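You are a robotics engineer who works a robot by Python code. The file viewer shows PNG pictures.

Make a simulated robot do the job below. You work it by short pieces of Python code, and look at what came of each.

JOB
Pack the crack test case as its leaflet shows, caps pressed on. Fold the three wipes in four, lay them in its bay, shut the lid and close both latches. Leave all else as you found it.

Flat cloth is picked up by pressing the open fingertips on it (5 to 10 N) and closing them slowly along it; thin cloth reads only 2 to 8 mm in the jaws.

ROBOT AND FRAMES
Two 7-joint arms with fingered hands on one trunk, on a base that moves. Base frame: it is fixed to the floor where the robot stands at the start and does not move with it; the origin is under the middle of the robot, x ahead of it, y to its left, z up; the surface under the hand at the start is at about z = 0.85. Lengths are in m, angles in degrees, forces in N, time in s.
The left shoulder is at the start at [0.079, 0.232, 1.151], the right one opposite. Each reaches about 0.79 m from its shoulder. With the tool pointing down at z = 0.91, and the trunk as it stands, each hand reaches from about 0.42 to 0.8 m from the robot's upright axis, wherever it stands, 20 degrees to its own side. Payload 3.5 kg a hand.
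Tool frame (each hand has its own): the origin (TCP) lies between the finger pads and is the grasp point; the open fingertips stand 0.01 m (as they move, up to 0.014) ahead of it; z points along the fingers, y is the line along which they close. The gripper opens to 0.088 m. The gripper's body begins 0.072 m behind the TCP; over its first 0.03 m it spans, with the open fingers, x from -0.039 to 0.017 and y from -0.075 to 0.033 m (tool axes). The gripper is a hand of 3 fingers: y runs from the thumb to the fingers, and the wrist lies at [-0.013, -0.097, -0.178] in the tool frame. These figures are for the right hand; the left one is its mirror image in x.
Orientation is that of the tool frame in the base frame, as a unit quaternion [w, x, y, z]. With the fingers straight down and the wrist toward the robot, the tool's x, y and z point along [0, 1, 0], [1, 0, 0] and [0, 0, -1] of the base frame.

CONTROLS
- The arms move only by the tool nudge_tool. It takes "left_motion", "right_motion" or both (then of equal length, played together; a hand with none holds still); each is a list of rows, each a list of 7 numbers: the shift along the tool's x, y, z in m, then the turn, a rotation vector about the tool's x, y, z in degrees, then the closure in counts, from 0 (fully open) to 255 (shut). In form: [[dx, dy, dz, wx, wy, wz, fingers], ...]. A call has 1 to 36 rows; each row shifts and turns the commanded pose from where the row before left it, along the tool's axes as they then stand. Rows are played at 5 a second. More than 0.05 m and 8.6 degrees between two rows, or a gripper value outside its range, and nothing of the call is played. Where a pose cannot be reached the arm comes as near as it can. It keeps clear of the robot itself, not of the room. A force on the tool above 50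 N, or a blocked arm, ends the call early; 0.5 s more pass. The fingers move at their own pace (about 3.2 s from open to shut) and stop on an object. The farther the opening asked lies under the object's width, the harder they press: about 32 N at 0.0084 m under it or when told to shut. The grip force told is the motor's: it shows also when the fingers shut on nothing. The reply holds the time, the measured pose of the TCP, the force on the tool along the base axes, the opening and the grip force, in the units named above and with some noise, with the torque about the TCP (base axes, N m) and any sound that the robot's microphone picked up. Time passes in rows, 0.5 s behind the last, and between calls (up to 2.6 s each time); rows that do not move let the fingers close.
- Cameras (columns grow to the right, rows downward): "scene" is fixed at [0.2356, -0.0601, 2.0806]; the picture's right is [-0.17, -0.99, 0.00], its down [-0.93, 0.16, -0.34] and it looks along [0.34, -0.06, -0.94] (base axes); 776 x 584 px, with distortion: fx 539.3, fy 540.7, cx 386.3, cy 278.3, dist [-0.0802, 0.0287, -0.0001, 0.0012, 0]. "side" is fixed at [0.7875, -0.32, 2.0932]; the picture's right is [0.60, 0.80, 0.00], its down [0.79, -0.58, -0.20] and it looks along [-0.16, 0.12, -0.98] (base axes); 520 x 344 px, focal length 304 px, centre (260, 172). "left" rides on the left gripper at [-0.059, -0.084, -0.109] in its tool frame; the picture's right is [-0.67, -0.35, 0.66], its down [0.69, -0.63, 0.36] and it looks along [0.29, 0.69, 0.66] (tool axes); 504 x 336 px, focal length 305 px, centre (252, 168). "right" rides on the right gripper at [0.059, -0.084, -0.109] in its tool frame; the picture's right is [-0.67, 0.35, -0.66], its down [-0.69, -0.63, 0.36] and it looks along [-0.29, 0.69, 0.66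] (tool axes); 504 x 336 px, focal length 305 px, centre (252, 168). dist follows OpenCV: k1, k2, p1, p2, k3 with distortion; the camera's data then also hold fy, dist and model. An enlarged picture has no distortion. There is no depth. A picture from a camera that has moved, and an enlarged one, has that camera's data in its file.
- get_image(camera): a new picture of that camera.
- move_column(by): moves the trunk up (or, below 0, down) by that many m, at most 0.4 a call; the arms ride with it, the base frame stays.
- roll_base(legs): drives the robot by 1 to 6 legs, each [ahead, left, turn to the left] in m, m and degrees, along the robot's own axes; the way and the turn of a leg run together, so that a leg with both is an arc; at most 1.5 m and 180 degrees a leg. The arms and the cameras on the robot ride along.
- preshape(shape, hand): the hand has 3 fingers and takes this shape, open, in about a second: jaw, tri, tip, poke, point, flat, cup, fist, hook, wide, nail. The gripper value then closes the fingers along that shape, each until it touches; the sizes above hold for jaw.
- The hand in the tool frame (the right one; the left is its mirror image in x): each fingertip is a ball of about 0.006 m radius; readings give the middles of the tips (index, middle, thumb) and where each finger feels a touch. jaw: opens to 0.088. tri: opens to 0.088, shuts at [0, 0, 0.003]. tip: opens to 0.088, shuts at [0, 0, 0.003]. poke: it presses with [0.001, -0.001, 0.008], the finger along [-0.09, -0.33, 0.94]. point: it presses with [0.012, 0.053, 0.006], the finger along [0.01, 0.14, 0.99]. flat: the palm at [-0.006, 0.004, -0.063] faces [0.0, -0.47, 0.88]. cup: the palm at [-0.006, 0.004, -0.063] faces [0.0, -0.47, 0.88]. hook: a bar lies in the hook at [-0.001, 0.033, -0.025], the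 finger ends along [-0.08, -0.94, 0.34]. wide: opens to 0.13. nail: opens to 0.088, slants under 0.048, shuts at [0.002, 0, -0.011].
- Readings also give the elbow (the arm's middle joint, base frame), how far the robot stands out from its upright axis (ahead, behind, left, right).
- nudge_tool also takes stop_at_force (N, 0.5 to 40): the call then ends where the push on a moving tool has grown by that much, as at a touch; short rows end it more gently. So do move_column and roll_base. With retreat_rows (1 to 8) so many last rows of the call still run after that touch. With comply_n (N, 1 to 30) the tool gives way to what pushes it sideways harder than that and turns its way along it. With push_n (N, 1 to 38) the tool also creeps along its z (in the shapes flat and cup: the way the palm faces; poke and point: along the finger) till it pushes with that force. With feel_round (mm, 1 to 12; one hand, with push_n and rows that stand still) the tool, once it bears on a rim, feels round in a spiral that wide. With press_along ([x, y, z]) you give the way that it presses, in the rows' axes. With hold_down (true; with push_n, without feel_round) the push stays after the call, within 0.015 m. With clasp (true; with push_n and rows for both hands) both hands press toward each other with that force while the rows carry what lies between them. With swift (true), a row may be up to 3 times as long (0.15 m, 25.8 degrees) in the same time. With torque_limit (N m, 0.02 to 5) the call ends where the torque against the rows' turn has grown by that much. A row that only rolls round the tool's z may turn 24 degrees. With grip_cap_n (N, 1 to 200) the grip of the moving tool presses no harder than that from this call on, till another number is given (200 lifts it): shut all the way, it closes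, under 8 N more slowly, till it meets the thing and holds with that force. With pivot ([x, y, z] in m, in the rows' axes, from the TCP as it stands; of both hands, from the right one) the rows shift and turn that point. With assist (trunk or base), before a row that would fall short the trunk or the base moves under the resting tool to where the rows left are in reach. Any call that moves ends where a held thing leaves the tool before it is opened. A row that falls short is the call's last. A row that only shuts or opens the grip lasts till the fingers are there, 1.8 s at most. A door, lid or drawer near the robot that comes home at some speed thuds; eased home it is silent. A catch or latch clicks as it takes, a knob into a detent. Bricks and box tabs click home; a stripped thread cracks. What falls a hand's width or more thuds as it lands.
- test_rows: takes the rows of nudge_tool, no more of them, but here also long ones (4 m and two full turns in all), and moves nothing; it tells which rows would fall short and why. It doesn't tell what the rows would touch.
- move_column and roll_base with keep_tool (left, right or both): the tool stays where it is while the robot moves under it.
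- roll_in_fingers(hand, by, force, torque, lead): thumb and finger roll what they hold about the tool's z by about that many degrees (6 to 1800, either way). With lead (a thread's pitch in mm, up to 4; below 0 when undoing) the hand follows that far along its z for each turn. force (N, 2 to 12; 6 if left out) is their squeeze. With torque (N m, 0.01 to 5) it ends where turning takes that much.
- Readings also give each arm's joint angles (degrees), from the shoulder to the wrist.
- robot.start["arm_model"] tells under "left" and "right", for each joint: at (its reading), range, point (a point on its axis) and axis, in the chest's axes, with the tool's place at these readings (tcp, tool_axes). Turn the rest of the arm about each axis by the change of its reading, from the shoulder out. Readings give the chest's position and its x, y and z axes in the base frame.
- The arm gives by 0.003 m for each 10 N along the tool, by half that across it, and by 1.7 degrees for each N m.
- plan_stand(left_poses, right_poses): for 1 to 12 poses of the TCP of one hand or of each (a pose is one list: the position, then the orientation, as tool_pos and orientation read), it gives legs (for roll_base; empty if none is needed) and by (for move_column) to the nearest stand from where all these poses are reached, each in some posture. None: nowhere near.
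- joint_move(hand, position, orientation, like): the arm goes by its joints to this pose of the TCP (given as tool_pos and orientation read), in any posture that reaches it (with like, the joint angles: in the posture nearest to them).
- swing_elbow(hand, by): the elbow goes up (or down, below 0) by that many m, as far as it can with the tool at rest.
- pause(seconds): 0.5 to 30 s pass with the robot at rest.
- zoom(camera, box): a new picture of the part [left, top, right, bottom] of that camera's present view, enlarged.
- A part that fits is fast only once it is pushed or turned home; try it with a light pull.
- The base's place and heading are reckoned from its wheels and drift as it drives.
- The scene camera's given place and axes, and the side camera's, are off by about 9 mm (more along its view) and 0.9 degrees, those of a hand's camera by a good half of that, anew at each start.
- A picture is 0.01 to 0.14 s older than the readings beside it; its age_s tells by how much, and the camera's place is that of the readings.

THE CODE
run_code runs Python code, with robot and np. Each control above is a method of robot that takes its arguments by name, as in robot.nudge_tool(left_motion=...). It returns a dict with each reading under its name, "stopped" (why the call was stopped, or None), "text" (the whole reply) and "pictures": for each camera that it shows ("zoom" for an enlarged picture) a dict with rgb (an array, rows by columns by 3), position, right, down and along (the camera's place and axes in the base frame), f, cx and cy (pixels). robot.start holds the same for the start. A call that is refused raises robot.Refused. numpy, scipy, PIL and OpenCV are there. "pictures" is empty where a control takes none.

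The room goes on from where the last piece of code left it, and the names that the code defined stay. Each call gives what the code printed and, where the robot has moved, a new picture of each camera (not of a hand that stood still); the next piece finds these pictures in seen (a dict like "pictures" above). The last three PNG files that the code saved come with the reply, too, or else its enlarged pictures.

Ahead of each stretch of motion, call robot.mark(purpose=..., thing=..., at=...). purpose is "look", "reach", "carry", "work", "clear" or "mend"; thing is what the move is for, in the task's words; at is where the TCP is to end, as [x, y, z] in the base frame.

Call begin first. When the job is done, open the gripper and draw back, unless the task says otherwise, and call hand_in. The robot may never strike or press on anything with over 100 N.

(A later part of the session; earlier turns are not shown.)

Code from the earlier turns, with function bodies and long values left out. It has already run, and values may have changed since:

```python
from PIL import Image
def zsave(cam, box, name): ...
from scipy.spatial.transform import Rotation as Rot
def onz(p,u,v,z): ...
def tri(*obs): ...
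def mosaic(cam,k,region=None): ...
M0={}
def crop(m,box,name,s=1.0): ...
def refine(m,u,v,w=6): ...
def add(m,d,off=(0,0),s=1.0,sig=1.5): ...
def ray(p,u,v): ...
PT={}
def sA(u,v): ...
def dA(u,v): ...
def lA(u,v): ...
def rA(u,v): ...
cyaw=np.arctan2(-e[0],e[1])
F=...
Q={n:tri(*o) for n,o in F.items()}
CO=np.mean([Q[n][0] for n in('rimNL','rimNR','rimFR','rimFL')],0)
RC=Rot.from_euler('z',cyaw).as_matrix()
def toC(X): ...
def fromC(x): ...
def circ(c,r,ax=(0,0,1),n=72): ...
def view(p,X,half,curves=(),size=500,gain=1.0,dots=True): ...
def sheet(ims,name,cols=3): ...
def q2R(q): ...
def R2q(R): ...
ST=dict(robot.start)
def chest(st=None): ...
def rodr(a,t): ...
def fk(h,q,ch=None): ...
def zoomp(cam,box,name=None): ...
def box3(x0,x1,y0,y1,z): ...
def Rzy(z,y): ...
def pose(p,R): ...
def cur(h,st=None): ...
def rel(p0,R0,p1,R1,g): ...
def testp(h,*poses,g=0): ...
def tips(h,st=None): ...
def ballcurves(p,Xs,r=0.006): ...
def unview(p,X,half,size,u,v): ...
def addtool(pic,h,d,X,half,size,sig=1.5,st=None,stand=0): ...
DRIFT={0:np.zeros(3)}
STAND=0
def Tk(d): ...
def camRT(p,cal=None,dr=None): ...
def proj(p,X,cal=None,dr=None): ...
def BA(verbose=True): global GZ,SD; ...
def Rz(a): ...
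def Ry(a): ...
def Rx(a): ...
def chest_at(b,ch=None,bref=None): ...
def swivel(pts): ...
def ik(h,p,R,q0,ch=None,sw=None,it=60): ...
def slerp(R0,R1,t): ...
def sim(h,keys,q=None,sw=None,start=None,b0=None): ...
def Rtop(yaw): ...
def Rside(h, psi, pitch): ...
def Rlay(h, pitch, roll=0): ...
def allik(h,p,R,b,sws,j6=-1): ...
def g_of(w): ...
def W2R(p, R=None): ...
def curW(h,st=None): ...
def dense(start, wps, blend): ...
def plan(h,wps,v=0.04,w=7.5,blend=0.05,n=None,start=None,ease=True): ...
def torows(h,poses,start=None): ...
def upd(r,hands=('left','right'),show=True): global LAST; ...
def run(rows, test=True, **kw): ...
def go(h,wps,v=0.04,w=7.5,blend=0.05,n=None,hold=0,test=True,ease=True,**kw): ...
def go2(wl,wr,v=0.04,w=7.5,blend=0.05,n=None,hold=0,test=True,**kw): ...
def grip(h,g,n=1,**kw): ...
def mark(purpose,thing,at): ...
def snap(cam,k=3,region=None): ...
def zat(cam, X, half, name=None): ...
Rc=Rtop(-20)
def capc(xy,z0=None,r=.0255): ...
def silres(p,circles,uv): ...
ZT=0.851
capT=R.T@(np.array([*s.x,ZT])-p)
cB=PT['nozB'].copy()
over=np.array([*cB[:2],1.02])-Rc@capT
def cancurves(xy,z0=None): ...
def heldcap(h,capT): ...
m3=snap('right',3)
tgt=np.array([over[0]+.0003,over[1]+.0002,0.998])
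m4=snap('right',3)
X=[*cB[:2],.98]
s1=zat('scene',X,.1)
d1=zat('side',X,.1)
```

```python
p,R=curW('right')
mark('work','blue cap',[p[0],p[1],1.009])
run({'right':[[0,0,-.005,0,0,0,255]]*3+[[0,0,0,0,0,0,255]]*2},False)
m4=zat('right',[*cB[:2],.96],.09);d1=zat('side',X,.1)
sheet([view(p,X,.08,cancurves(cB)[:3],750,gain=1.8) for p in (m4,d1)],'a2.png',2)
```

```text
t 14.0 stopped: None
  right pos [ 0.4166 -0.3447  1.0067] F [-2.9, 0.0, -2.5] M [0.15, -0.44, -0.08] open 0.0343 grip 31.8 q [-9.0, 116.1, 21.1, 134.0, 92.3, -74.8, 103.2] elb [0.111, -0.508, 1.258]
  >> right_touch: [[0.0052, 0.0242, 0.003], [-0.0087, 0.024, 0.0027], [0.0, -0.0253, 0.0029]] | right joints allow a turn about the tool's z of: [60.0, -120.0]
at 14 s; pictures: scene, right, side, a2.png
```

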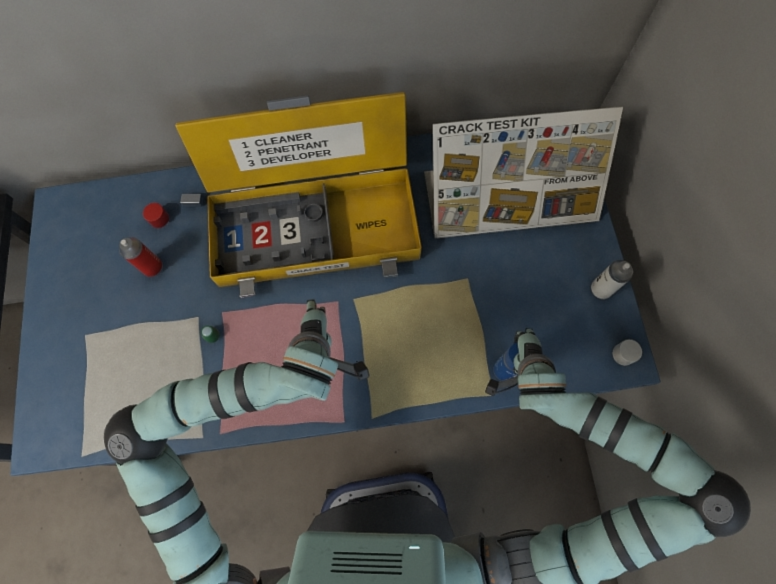

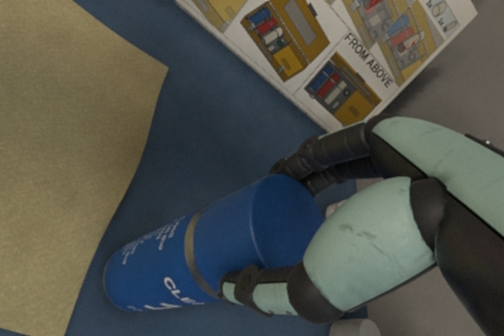

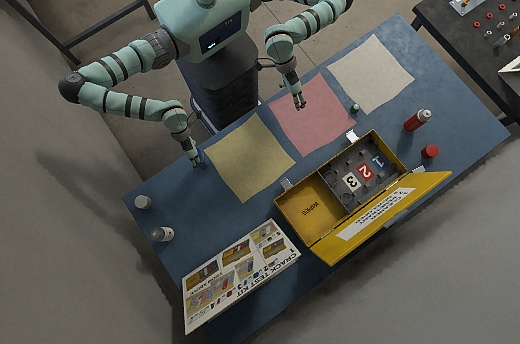

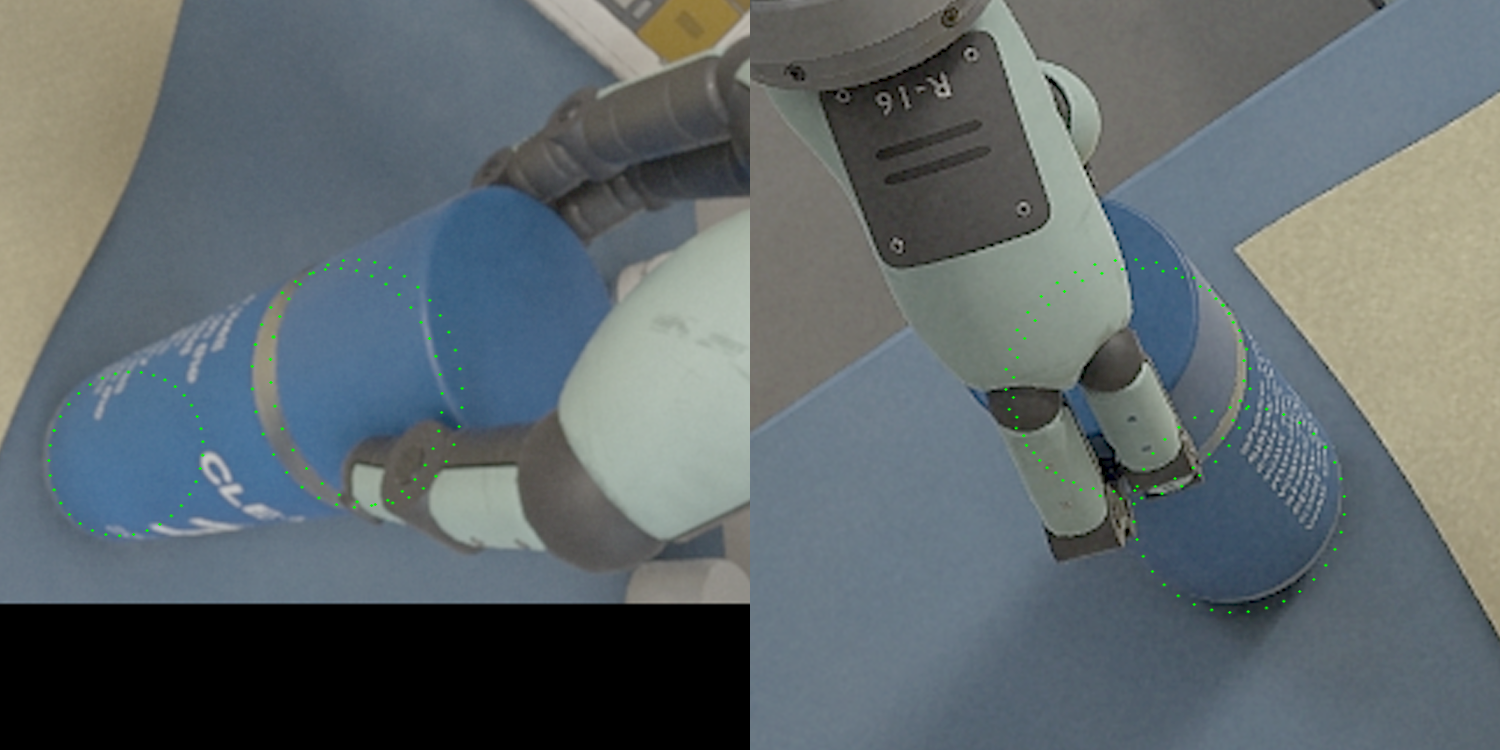

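```python
p,R=curW('right')
mark('work','blue can',[p[0],p[1],1.0012])
go('right',[([p[0],p[1],1.0010],Rc)],v=.004,ease=False)
p,R=curW('right');cxy=(p+R@capT)[:2];print(cxy)
grip('right',g_of(.062))
def sidepose(xy,z,psi,pitch,h='right',depth=.003):
    R=Rside(h,psi,pitch);return np.array([*xy[:2],z])+depth*R[:,2],R
pg,Rg=sidepose(cxy,.929,70,10)
mark('reach','blue can',pg)
wps=[([*cxy,1.002],Rside('right',70,75),g_of(.08)),([*cxy,.997],Rside('right',70,45),g_of(.082)),([*cxy,.97],Rside('right',70,20)),(pg,Rg,g_of(.07))]
go('right',wps,v=.03,blend=.04)
```

```text
t 14.8 stopped: None
  right pos [ 0.4168 -0.3441  1.0019] F [-2.6, -1.1, -0.1] M [0.21, -0.29, 0.12] open 0.0343 grip 31.9 q [-10.2, 117.3, 20.7, 134.1, 90.8, -73.1, 103.2] elb [0.113, -0.505, 1.263]
  >> right_touch: [[0.0045, 0.0238, 0.0028], [-0.0091, 0.0244, 0.0031], [-0.0005, -0.026, 0.0034]] | right joints allow a turn about the tool's z of: [60.0, -120.0]
[ 0.416  -0.3461]
t 16.3 stopped: None
  right pos [ 0.4165 -0.3449  1.0019] F [-2.1, -1.3, 0.8] M [0.2, -0.28, 0.1] open 0.0627 grip 0.1 q [-10.0, 116.9, 20.7, 134.1, 90.9, -73.5, 103.1] elb [0.112, -0.506, 1.261]
  >> right joints allow a turn about the tool's z of: [60.0, -120.0]
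t 19.5 stopped: None
  right pos [ 0.4173 -0.3425  0.9284] F [1.0, 0.3, -1.7] M [0.06, -0.57, 0.22] open 0.065 grip 0.1 q [-10.9, 33.5, 25.3, 115.3, 117.9, -53.7, 37.9] elb [-0.013, -0.417, 0.892]
  >> right_touch: [[0.0047, 0.0289, 0.0005], -, [-0.0003, -0.0223, 0.0008]] | right joints allow a turn about the tool's z of: [120.0, -70.0]
at 19 s; pictures: scene, right, side
```

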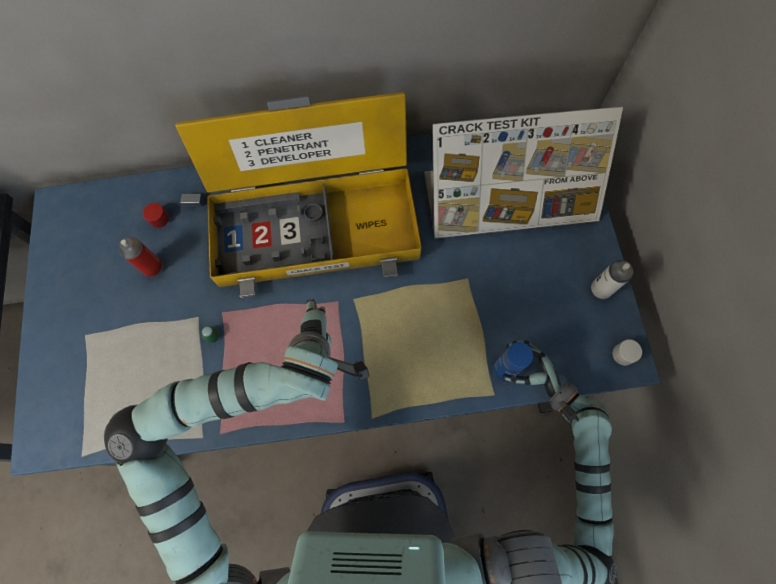

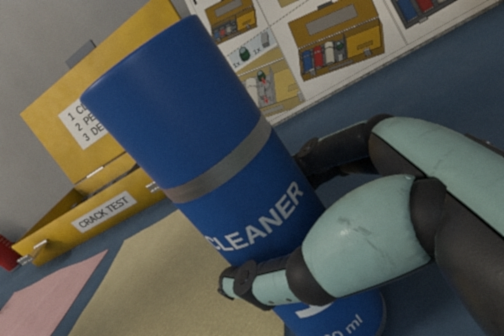

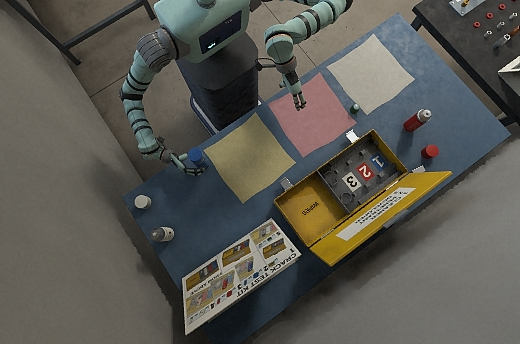

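```python
print(ST['right_fingertips'])
X=[*cxy,.95]
m5=snap('right',3);s1=zat('scene',X,.13);d1=zat('side',X,.13)
def fullcan(xy,z0=None):
    z0=ZT if z0 is None else z0
    return [circ([*xy[:2],z0+z],.025) for z in (0,.12,.127,.168)]
T=tips('right')
sheet([view(p,X,.1,fullcan(cxy)+ballcurves(p,T),750,gain=1.8) for p in (m5,s1,d1)]+[view(s1,X,.1,[],750,gain=1.8)],'a2.png',2)
Image.fromarray(m5['rgb']).save('a1.png')
```

```text
[[0.005, 0.0309, 0.0043], [-0.0094, 0.0342, 0.0035], [0.0007, -0.0259, 0.0042]]
at 20 s; pictures: a2.png, a1.png
```

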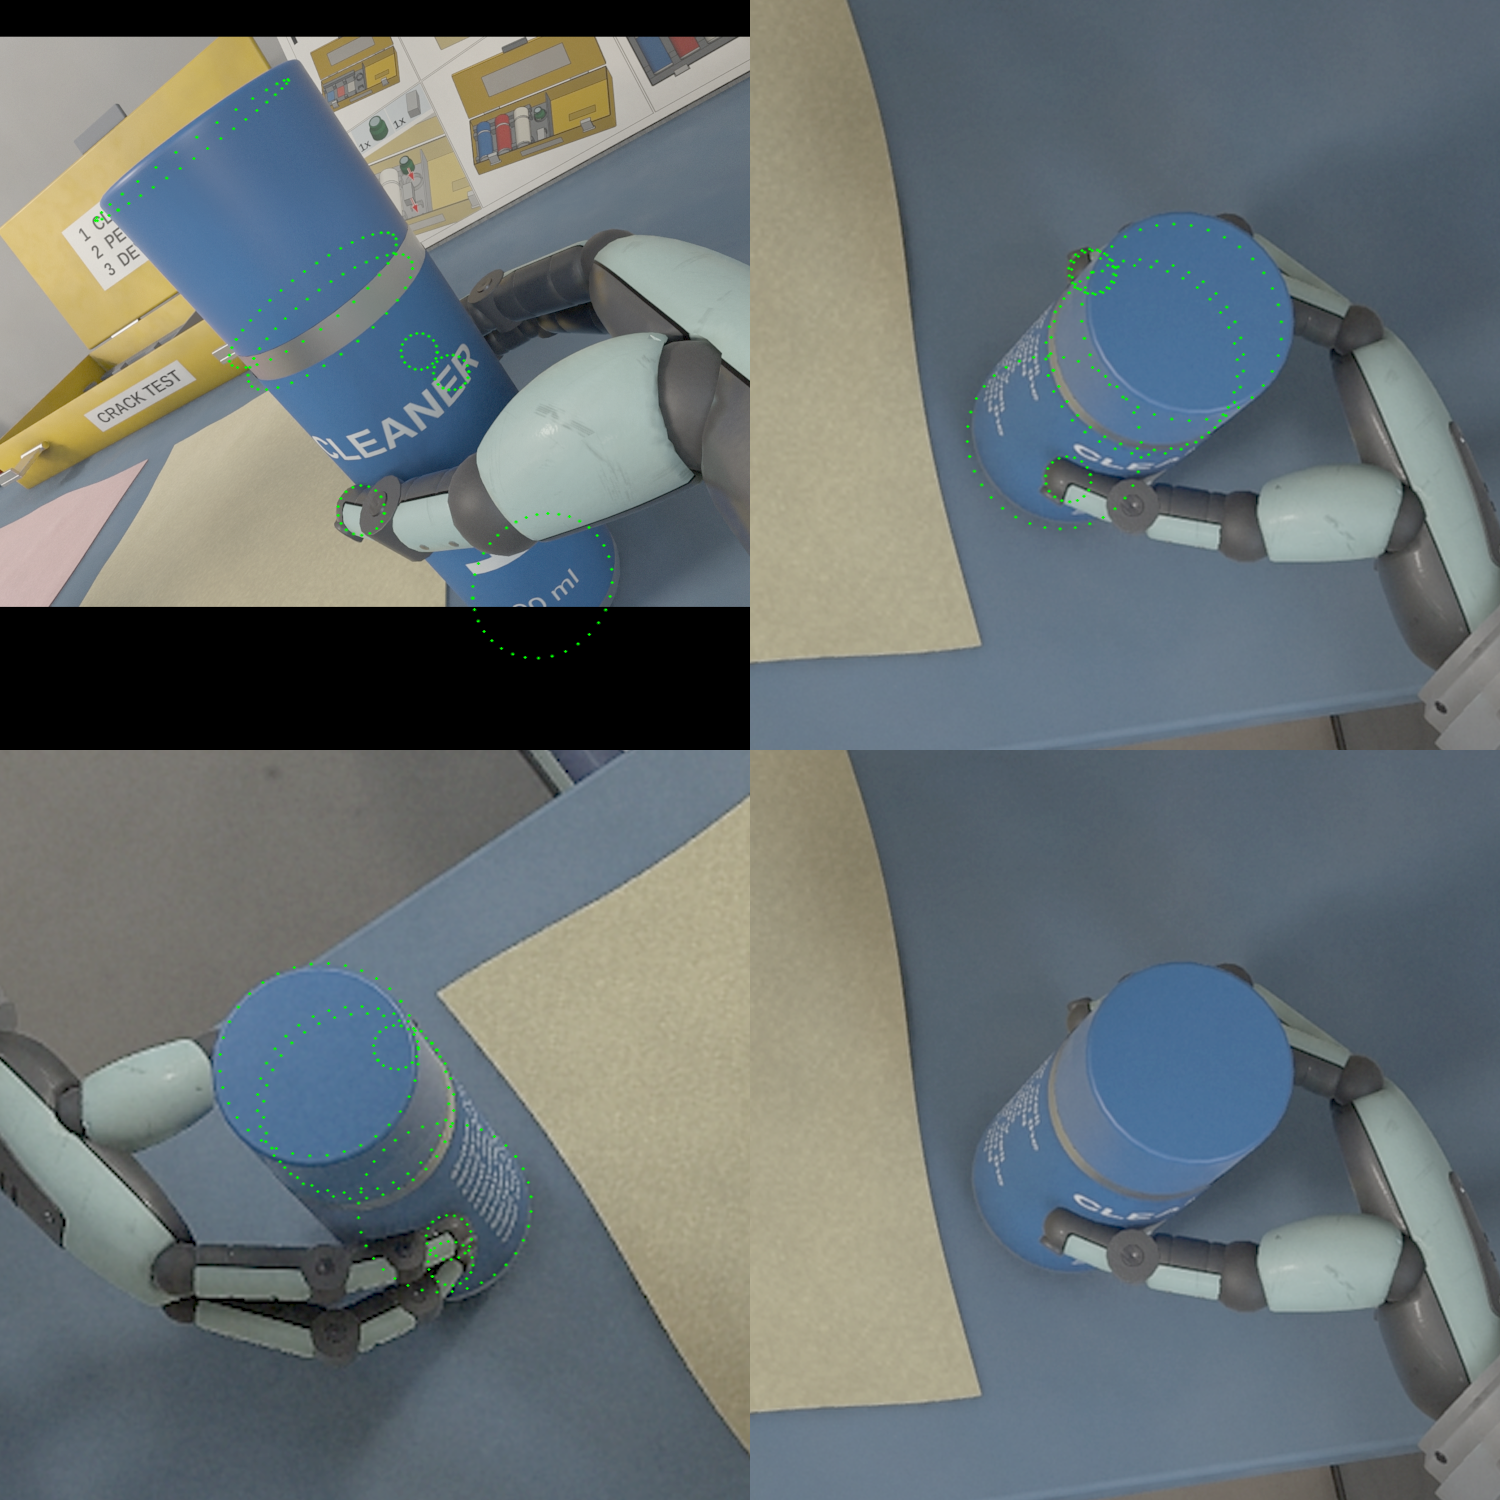

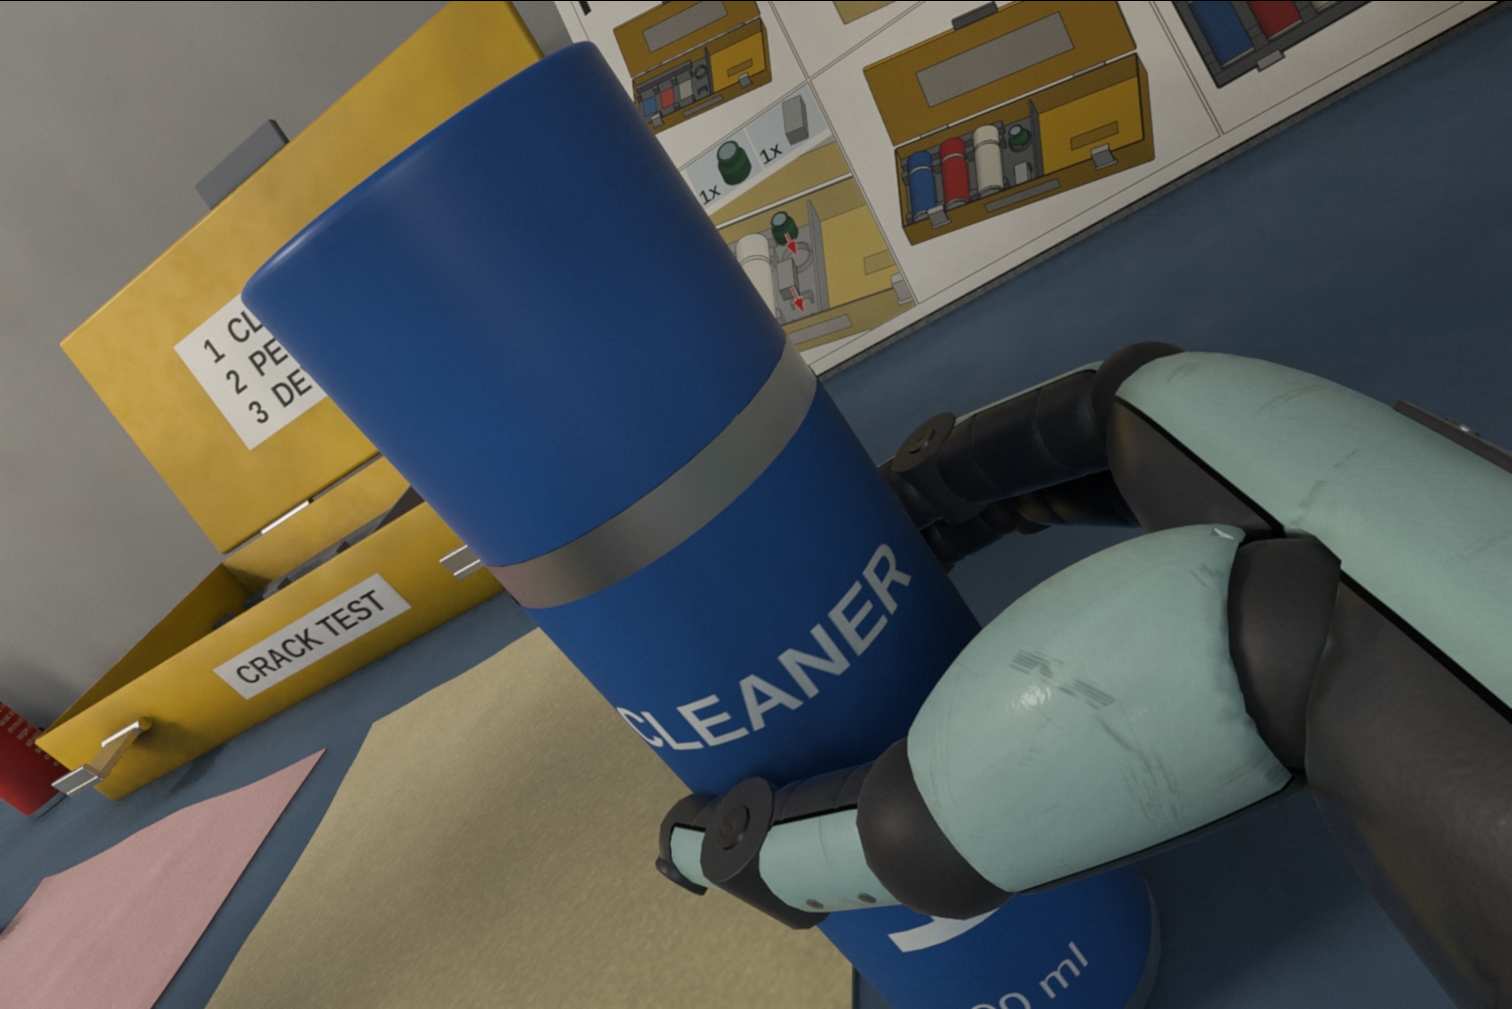

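```python
add(m5,dict(llTL=(174,347),llBL=(249,450),clTL=(214,671),clTR=(379,573),clBR=(411,606),clBL=(248,699),pFR=(326,749),yFL=(374,723),lfx1=(809,79),lfx3=(917,305)),sig=1.5)
grip('right',255)
print(ST['right_fingertips'])
BA()
for n in('nozB','nozW','capW','nozR','capR','t1BL','t3BR','loupe'): print(n,PT[n],SD[n]*1000)
m6=snap('right',3);s1=zat('scene',X,.13);d1=zat('side',X,.13)
T=tips('right')
sheet([view(p,X,.1,fullcan(cxy)+ballcurves(p,T),750,gain=1.8) for p in (s1,d1)],'a2.png',2)
Image.fromarray(m6['rgb']).save('a1.png')
```

```text
t 21.1 stopped: None
  right pos [ 0.4177 -0.3424  0.9286] F [1.4, 0.2, -1.1] M [0.07, -0.58, 0.15] open 0.0346 grip 31.7 q [-10.9, 33.6, 25.4, 115.3, 117.8, -53.8, 37.9] elb [-0.013, -0.417, 0.892]
  >> right_touch: [[0.005, 0.0224, 0.0028], [-0.0089, 0.0239, 0.0031], [0.0001, -0.0241, 0.0002]] | right joints allow a turn about the tool's z of: [120.0, -70.0]
[[0.0047, 0.0258, 0.0042], [-0.0096, 0.0275, 0.0044], [0.001, -0.0264, 0.003]]
scene [ 1.559  -5.5624 -3.901 ] [-0.1792 -0.8685  0.2686]
side [ 1.0907  2.931  -6.9058] [-0.2625 -0.2985  0.4257]
left [-5.0528 -1.0788 -5.8519] [ 0.1712 -0.2223 -0.0835]
right [-7.998  -3.0032 -1.3555] [ 0.0223  0.0322 -0.2405]
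rms 0.23961837852147747 0.33673137957579835 {'cloth': 0.8518574434408421, 'tile': 0.8582138661442038, 'noz': 1.0105921833381544, 'cap': 0.8901053601888174, 'table': 0.8483019249536501}
[('scene', 'lfx2', array([-6.1,  0.6]))]
[]
nozB [ 0.4164 -0.3474  1.0106] [0.9322 0.6192 0.9805]
nozW [ 0.5646 -0.6251  1.0106] [1.3067 1.2955 0.7716]
capW [ 0.4022 -0.6319  0.8901] [1.1455 1.7178 2.1125]
nozR [0.8112 0.4551 1.0106] [1.7166 2.2467 1.0376]
capR [0.9462 0.4379 0.8901] [2.2352 2.5158 2.122 ]
t1BL [0.8167 0.2701 0.8582] [1.7914 1.8199 1.4925]
t3BR [0.8116 0.078  0.8583] [1.7652 1.2404 1.4648]
loupe [0.6119 0.3159 0.8901] [1.4592 1.9551 2.053 ]
at 21 s; pictures: scene, right, side, a2.png, a1.png
```

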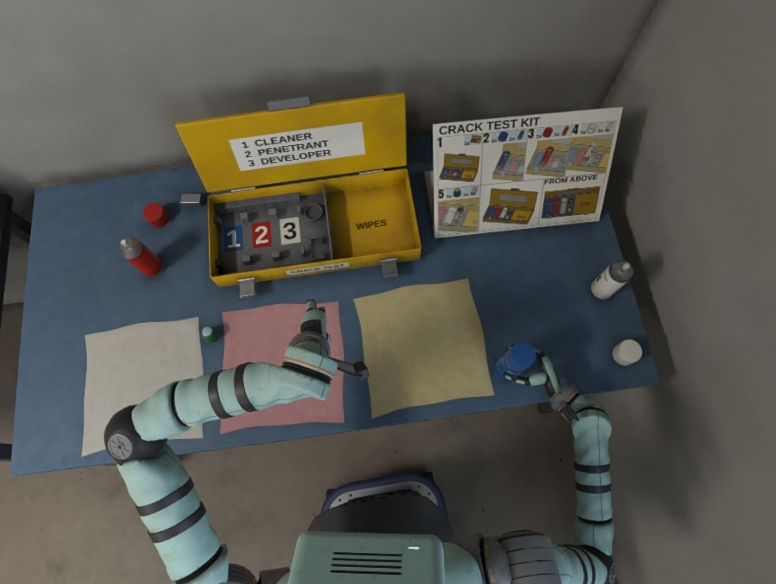

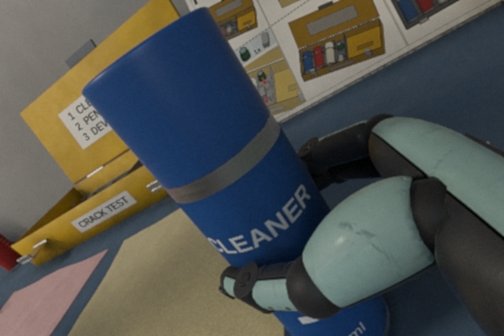

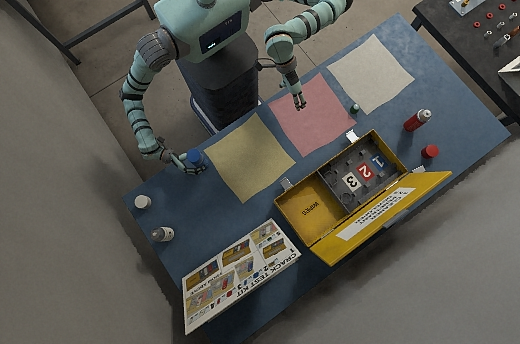

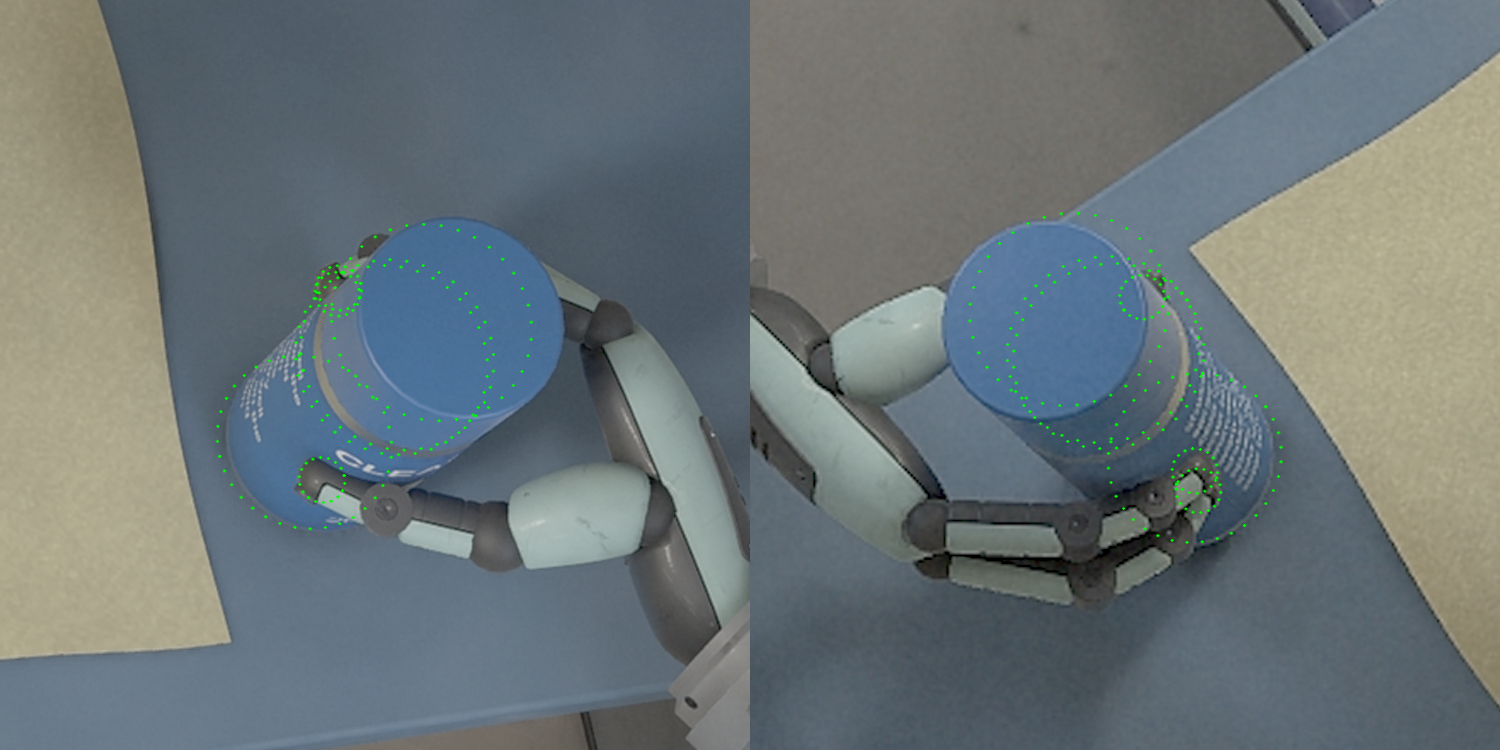

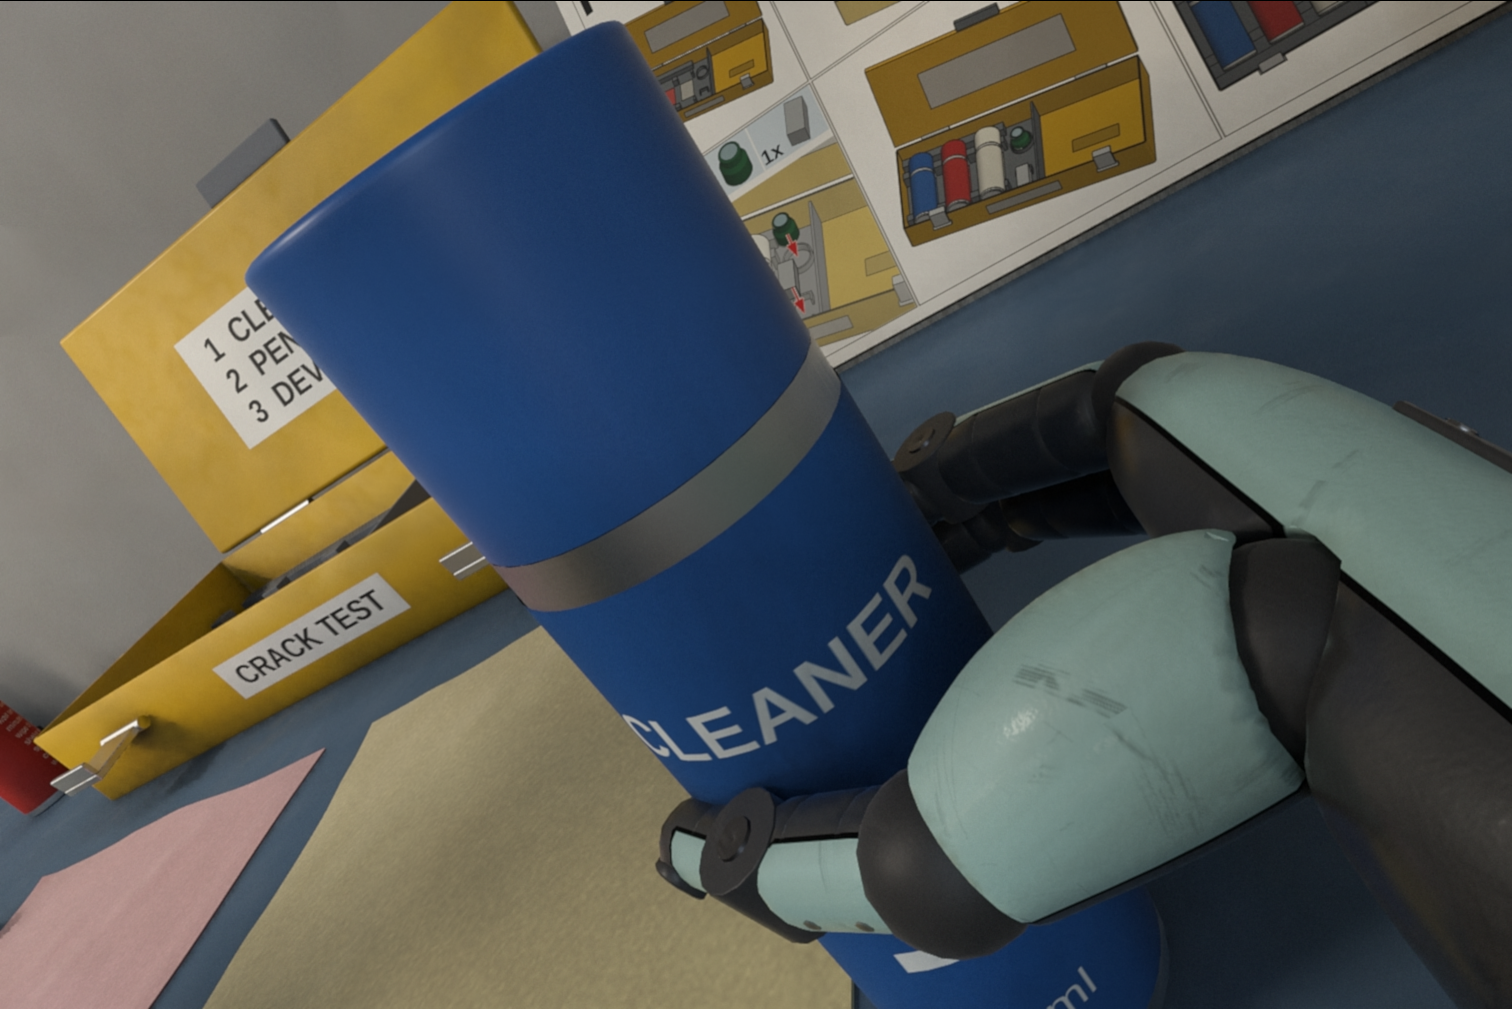

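```python
def caseframe():
    global CO,RC,cyaw,Q
    e=PT['t1BL']-PT['t3BR']+PT['t1TL']-PT['t3TR']+PT['llBL']-PT['llBR']+PT['llTL']-PT['llTR']
    cyaw=np.arctan2(-e[0],e[1]);RC=Rot.from_euler('z',cyaw).as_matrix()
    Q={n:tri(*o) for n,o in F.items()}
    CO=np.mean([Q[n][0] for n in('rimNL','rimNR','rimFR','rimFL')],0);CO[2]=0
    print('CO',CO,np.degrees(cyaw))
caseframe()
print({n:np.round(toC(Q[n][0]),4).tolist() for n in('post12F','post12N','post23F','post23N','railF_R_near','railN_R','ring','brF_L','brN_R')})
print('edge',PT['tableNL'],PT['tableNR'])
for z in(.8,.9): print('other table',onz(M0['side'],925+950,10+50,z),onz(M0['side'],1540+950,670+50,z))
p,R=curW('right')
Rcar=Rz(-27)@Rlay('right',10,25)
wps=[(p+[0,0,.07],R),([.43,-.37,1.08],slerp(R,Rcar,.3)),([.46,-.45,1.15],Rcar)]
rows=torows('right',plan('right',wps));print(len(rows));print(robot.test_rows(right_motion=rows)['text'])
sim('right',[(str(i),w[0],w[1],None) for i,w in enumerate(wps)])
```

```text
CO [0.8334 0.0396 0.    ] -1.5106631262574368
{'post12F': [0.0586, 0.1703, 0.8831], 'post12N': [-0.0582, 0.1704, 0.8853], 'post23F': [0.0583, 0.0989, 0.8838], 'post23N': [-0.0578, 0.0987, 0.8843], 'railF_R_near': [0.0894, 0.0264, 0.8848], 'railN_R': [-0.0879, 0.0282, 0.8797], 'ring': [0.0506, -0.0025, 0.8686], 'brF_L': [-0.0202, 0.0138, 0.8697], 'brN_R': [-0.0787, -0.0191, 0.87]}
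edge [0.3653 0.8018 0.8483] [ 0.3255 -0.6979  0.8483]
other table [0.3794 0.9079 0.8   ] [1.0751 0.8876 0.8   ]
other table [0.4111 0.8132 0.9   ] [1.0532 0.7946 0.9   ]
18
right hand would fall short: row 18 (row 18: joint 5, 7 at its end (1 is at the shoulder); short by 0.006 m and 4.0 degrees; another posture of the arm reaches the last pose; with assist the robot looks for a place from which the rows are in reach)
right fingertips at the last pose, as now bent (base frame): [[0.453, -0.471, 1.135], [0.44, -0.466, 1.136], [0.472, -0.429, 1.158]]
0            [-11.  43.  29. 122. 116. -50.  51.] err 0.000 marg 22 sw -51 elb [-0.01 -0.45  0.92] wr [ 0.266 -0.476  1.015]
1            [-24.  80.  47. 127. 103. -59. 116.] err 0.000 marg 16 sw -77 elb [ 0.01 -0.54  1.1 ] wr [ 0.276 -0.452  1.183]
2            [ -40.  138.   52.   62.  164. -144.  172.] err 0.079 marg 0 sw -117 elb [ 0.2  -0.44  1.3 ] wr [ 0.482 -0.447  1.355]
at 21 s; pictures: scene, side
```

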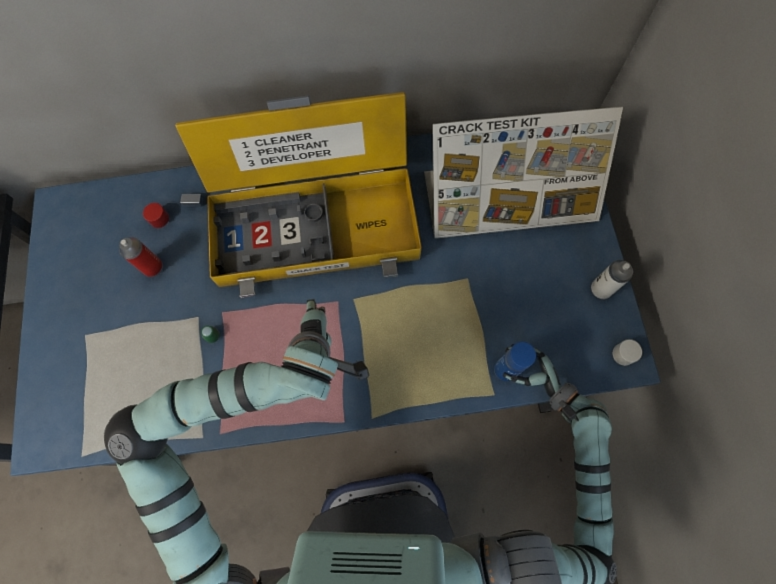

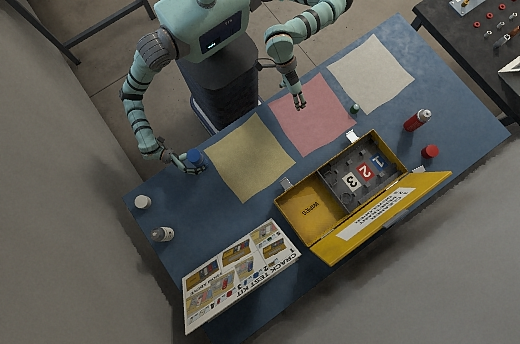

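```python
import io,contextlib
def baseW():
    b=np.array(ST['robot x, y, heading'],float);A,t=Tk(DRIFT[STAND]);q=A@[b[0],b[1],0]+t
    return np.array([q[0],q[1],b[2]+np.degrees(DRIFT[STAND][2])])
def virt(b,p,R):
    b0=baseW();A=Rz(b0[2]-b[2]);return A@(np.array(p)-[b[0],b[1],0])+[b0[0],b0[1],0],A@R
def tst(h,wps,v=.045,w=8.4,blend=.05):
    P=plan(h,wps,v,w,blend,ease=False)
    if len(P)>36: P=plan(h,wps,v,w,blend,n=36,ease=False)
    t=robot.test_rows(**{h+'_motion':torows(h,P)})['text'].split('\n')[0]
    return f'[{len(P)}] '+t.replace('; with assist the robot looks for a place from which the rows are in reach','')
p,R=curW('right')
carry=(np.array([.46,-.38,1.06]),Rside('right',10,45))
for b in ([.11,.47,30],[.11,.42,30],[.115,.45,22],[.115,.5,22],[.11,.47,35]):
    wps=[(p+[0,0,.07],R),carry,virt(b,fromC([-.03,.2,1.0]),Rlay('right',5,25)),virt(b,fromC([-.005,.2055,.94]),Rlay('right',8,25)),virt(b,fromC([-.005,.2055,.88]),Rlay('right',8,25))]
    print(b,tst('right',wps))
    sim('right',[(str(i),w[0],w[1],None) for i,w in enumerate(wps)])
```

```text
[0.11, 0.47, 30] [20] right hand would fall short: row 10, 11, 12, 13, 14, 15, 16, 17 (row 10: joint 7 at its end (1 is at the shoulder); short by 0.01 m and 6.0 degrees; another posture of the arm reaches the last pose)
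0            [-11.  43.  29. 122. 116. -50.  51.] err 0.000 marg 22 sw -51 elb [-0.01 -0.45  0.92] wr [ 0.266 -0.476  1.015]
1            [  27.   67.    5.  139.   90. -147.  172.] err 0.056 marg 0 sw -61 elb [ 0.16 -0.51  1.03] wr [ 0.31  -0.309  1.177]
2            [  69.   84.  -49.   65.  134. -137.  167.] err 0.055 marg 0 sw -86 elb [ 0.22 -0.5   1.16] wr [ 0.502 -0.541  1.202]
3            [  67.   73.  -47.   50.  122. -132.  155.] err 0.000 marg 6 sw -82 elb [ 0.26 -0.48  1.13] wr [ 0.535 -0.554  1.142]
4            [  62.   69.  -46.   48.  115. -121.  149.] err 0.000 marg 18 sw -84 elb [ 0.26 -0.48  1.1 ] wr [ 0.535 -0.554  1.082]
[0.11, 0.42, 30] [20] right hand would fall short: row 10, 11, 12, 13, 14, 15, 16, 17 (row 10: joint 7 at its end (1 is at the shoulder); short by 0.009 m and 6.0 degrees; another posture of the arm reaches the last pose)
0            [-11.  43.  29. 122. 116. -50.  51.] err 0.000 marg 22 sw -51 elb [-0.01 -0.45  0.92] wr [ 0.266 -0.476  1.015]
1            [  27.   67.    5.  139.   90. -147.  172.] err 0.056 marg 0 sw -61 elb [ 0.16 -0.51  1.03] wr [ 0.31  -0.309  1.177]
2            [  89.   83.  -79.   66.  138. -124.  165.] err 0.059 marg 0 sw -100 elb [ 0.24 -0.48  1.2 ] wr [ 0.527 -0.497  1.202]
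3            [  83.   73.  -77.   52.  133. -119.  154.] err 0.000 marg 8 sw -102 elb [ 0.28 -0.46  1.16] wr [ 0.56  -0.51   1.142]
4            [  77.   70.  -77.   50.  128. -110.  149.] err 0.000 marg 19 sw -104 elb [ 0.28 -0.46  1.13] wr [ 0.56  -0.511  1.082]
[0.115, 0.45, 22] [19] right hand would fall short: row 10, 11, 12, 13, 14, 15, 16 (row 10: joint 7 at its end (1 is at the shoulder); short by 0.013 m and 7.0 degrees; another posture of the arm reaches the last pose)
0            [-11.  43.  29. 122. 116. -50.  51.] err 0.000 marg 22 sw -51 elb [-0.01 -0.45  0.92] wr [ 0.266 -0.476  1.015]
1            [  27.   67.    5.  139.   90. -147.  172.] err 0.056 marg 0 sw -61 elb [ 0.16 -0.51  1.03] wr [ 0.31  -0.309  1.177]
2            [  94.   72.  -82.   58.  137. -123.  159.] err 0.059 marg 0 sw -101 elb [ 0.29 -0.45  1.2 ] wr [ 0.576 -0.446  1.202]
3            [  88.   60.  -81.   38.  132. -119.  146.] err 0.000 marg 14 sw -101 elb [ 0.33 -0.41  1.16] wr [ 0.609 -0.454  1.142]
4            [  83.   56.  -81.   36.  127. -110.  141.] err 0.000 marg 26 sw -103 elb [ 0.33 -0.4   1.12] wr [ 0.609 -0.454  1.082]
[0.115, 0.5, 22] [19] right hand would fall short: row 10, 11, 12, 13, 14, 15, 16 (row 10: joint 7 at its end (1 is at the shoulder); short by 0.014 m and 7.0 degrees; another posture of the arm reaches the last pose)
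0            [-11.  43.  29. 122. 116. -50.  51.] err 0.000 marg 22 sw -51 elb [-0.01 -0.45  0.92] wr [ 0.266 -0.476  1.015]
1            [  27.   67.    5.  139.   90. -147.  172.] err 0.056 marg 0 sw -61 elb [ 0.16 -0.51  1.03] wr [ 0.31  -0.309  1.177]
2            [  80.   73.  -57.   56.  130. -136.  160.] err 0.054 marg 0 sw -85 elb [ 0.27 -0.47  1.16] wr [ 0.557 -0.492  1.202]
3            [  79.   61.  -56.   36.  117. -128.  145.] err 0.000 marg 13 sw -82 elb [ 0.31 -0.43  1.13] wr [ 0.59  -0.5    1.142]
4            [  74.   58.  -56.   33.  111. -118.  138.] err 0.000 marg 28 sw -84 elb [ 0.32 -0.42  1.1 ] wr [ 0.59  -0.5    1.082]
[0.11, 0.47, 35] [20] right hand would fall short: row 10, 11, 12, 13, 14 (row 10: joint 7 at its end (1 is at the shoulder); short by 0.013 m and 7.0 degrees; another posture of the arm reaches the last pose)
0            [-11.  43.  29. 122. 116. -50.  51.] err 0.000 marg 22 sw -51 elb [-0.01 -0.45  0.92] wr [ 0.266 -0.476  1.015]
1            [  27.   67.    5.  139.   90. -147.  172.] err 0.056 marg 0 sw -61 elb [ 0.16 -0.51  1.03] wr [ 0.31  -0.309  1.177]
2            [  51.   89.  -29.   69.  135. -141.  170.] err 0.055 marg 0 sw -83 elb [ 0.18 -0.52  1.15] wr [ 0.453 -0.582  1.202]
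3            [  52.   78.  -28.   56.  122. -138.  160.] err 0.000 marg 2 sw -76 elb [ 0.21 -0.51  1.11] wr [ 0.484 -0.598  1.142]
4            [  46.   73.  -25.   54.  112. -128.  153.] err 0.000 marg 13 sw -76 elb [ 0.21 -0.5   1.08] wr [ 0.484 -0.598  1.082]
at 21 s; pictures: scene, side
```

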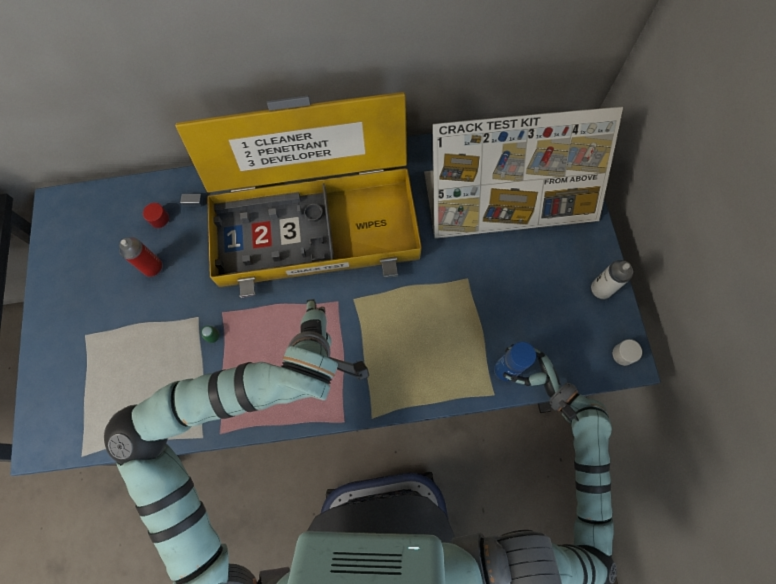

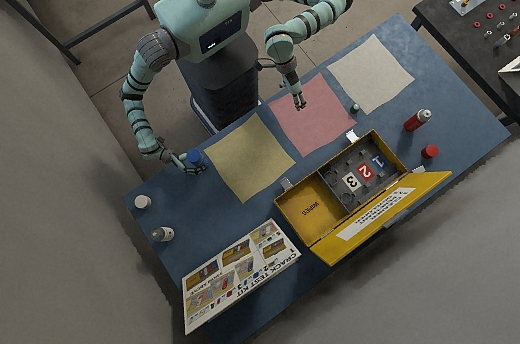

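```python
def twist(b1,b0=None):
    b0=baseW() if b0 is None else np.array(b0,float)
    th=b1[2]-b0[2];d=Rz(-b0[2]-th/2)@[b1[0]-b0[0],b1[1]-b0[1],0]
    k=1 if abs(th)<1e-3 else np.radians(th/2)/np.sin(np.radians(th/2))
    return [float(k*d[0]),float(k*d[1]),float(th)]
def drive(legs,**kw):
    global STAND
    r=robot.roll_base(legs=legs,**kw)
    k=max(DRIFT)+1;DRIFT[k]=DRIFT[STAND].copy();STAND=k
    upd(r);print('base',baseW(),'chest',ST['chest position'],ST['stands out']);return r
SB=[.11,.47,30]
mark('carry','blue can',fromC([-.005,.2055,.882]))
go('right',[(p+[0,0,.06],R),([.45,-.36,1.06],Rside('right',60,15))])
tw=twist(SB);print(tw)
drive([[a/2 for a in tw]])
```

```text
t 23.1 stopped: None
  right pos [ 0.4497 -0.3605  1.0596] F [2.0, 0.8, -4.1] M [0.12, -0.53, 0.05] open 0.033 grip 31.5 q [-9.9, 56.6, 32.8, 126.8, 93.3, -44.8, 81.6] elb [0.015, -0.5, 0.979]
  >> right_touch: [[0.0031, 0.0228, 0.0028], [-0.0096, 0.0245, 0.0037], [0.0001, -0.0239, 0.0001]] | right joints allow a turn about the tool's z of: [100.0, -100.0]
[0.22631244039114046, 0.43230529584099614, 30.1]
t 25.4 stopped: None
  left pos [0.5449 0.384  1.1433] F [-1.2, -2.3, -0.9] M [0.33, -0.24, 0.13] open 0.0876 grip 0.1 q [112.6, 46.9, -63.5, 105.4, 117.2, -119.7, 122.1] elb [0.332, 0.625, 1.259]
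  right pos [0.6129 0.001  1.0593] F [1.9, 1.9, -4.0] M [0.2, -0.56, 0.09] open 0.0333 grip 32.3 q [-9.9, 56.7, 32.7, 126.9, 93.1, -44.9, 81.7] elb [0.233, -0.254, 0.979]
  >> right_touch: [[0.0052, 0.0218, 0.003], [-0.0097, 0.0241, 0.0028], [-0.0005, -0.0236, -0.0011]]
base [ 0.0811  0.2254 16.1   ] chest [0.103, 0.2301, 1.1326] [0.55, 0.25, 0.38, 0.57]
at 25 s; pictures: scene, right, left, side
```

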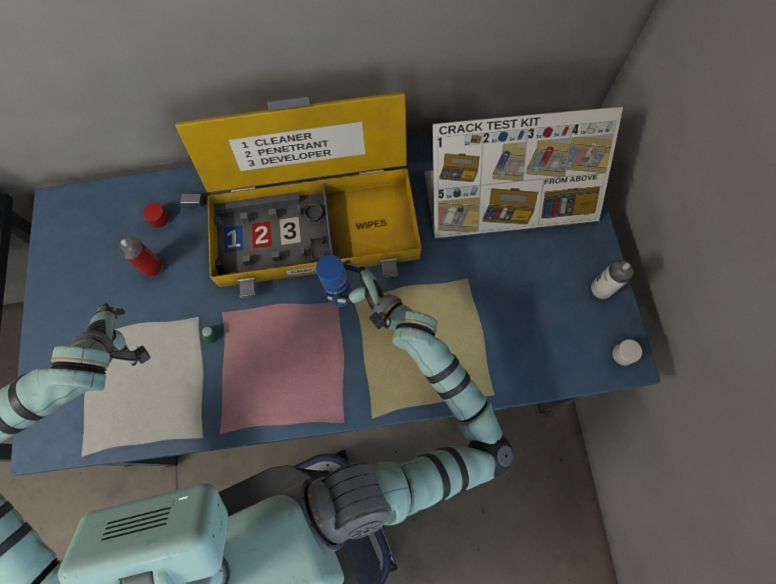

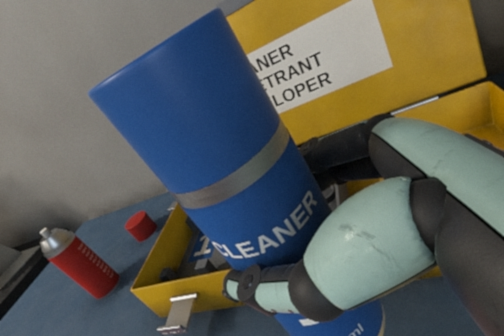

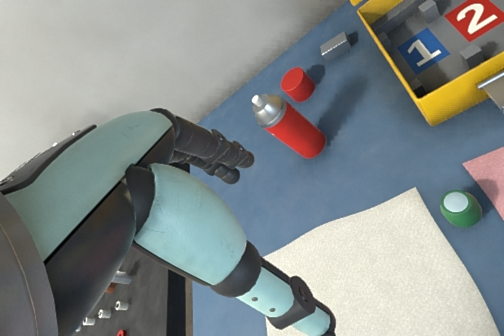

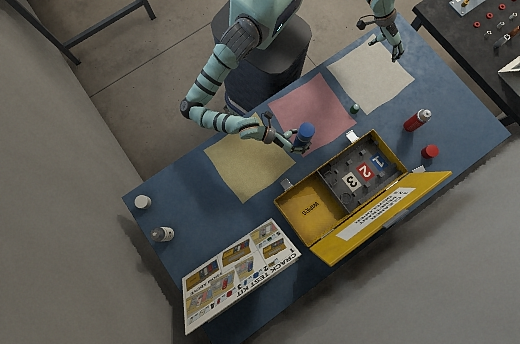

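```python
mL=snap('left',3);mR=snap('right',3)
Image.fromarray(mL['rgb']).save('a1.png');Image.fromarray(mR['rgb']).save('a2.png')
for m in(mL,mR): print({n:np.round(proj(m,X)).astype(int).tolist() for n,X in PT.items() if (0<proj(m,X)).all() and (proj(m,X)<[1512,1009]).all()})
zz=zoomp('scene',[60,400,420,584],'a3.png')
```

```text
{'capR': [870, 240], 'loupe': [1352, 604], 'nozR': [760, 297], 'pFL': [1374, 491], 't1BL': [1239, 226], 't1BR': [1341, 163], 't1TL': [1182, 145], 't1TR': [1272, 83], 't2BL': [1397, 128], 't2TL': [1322, 49], 'tableFL': [567, 391], 'wFL': [757, 784], 'wFR': [1236, 560]}
{'capR': [406, 659], 'clBL': [774, 877], 'clBR': [1165, 812], 'clTL': [740, 834], 'clTR': [1141, 758], 'llBL': [634, 424], 'llBR': [1169, 200], 'llTL': [551, 264], 'nozR': [130, 690], 't1BL': [560, 786], 't1BR': [631, 770], 't1TL': [598, 692], 't1TR': [663, 674], 't2BL': [669, 760], 't2BR': [748, 742], 't2TL': [697, 665], 't2TR': [769, 645], 't3BL': [791, 732], 't3BR': [882, 711], 't3TL': [808, 633], 't3TR': [888, 611], 'tableFL': [253, 667]}
at 25 s; pictures: a1.png, a2.png, a3.png
```

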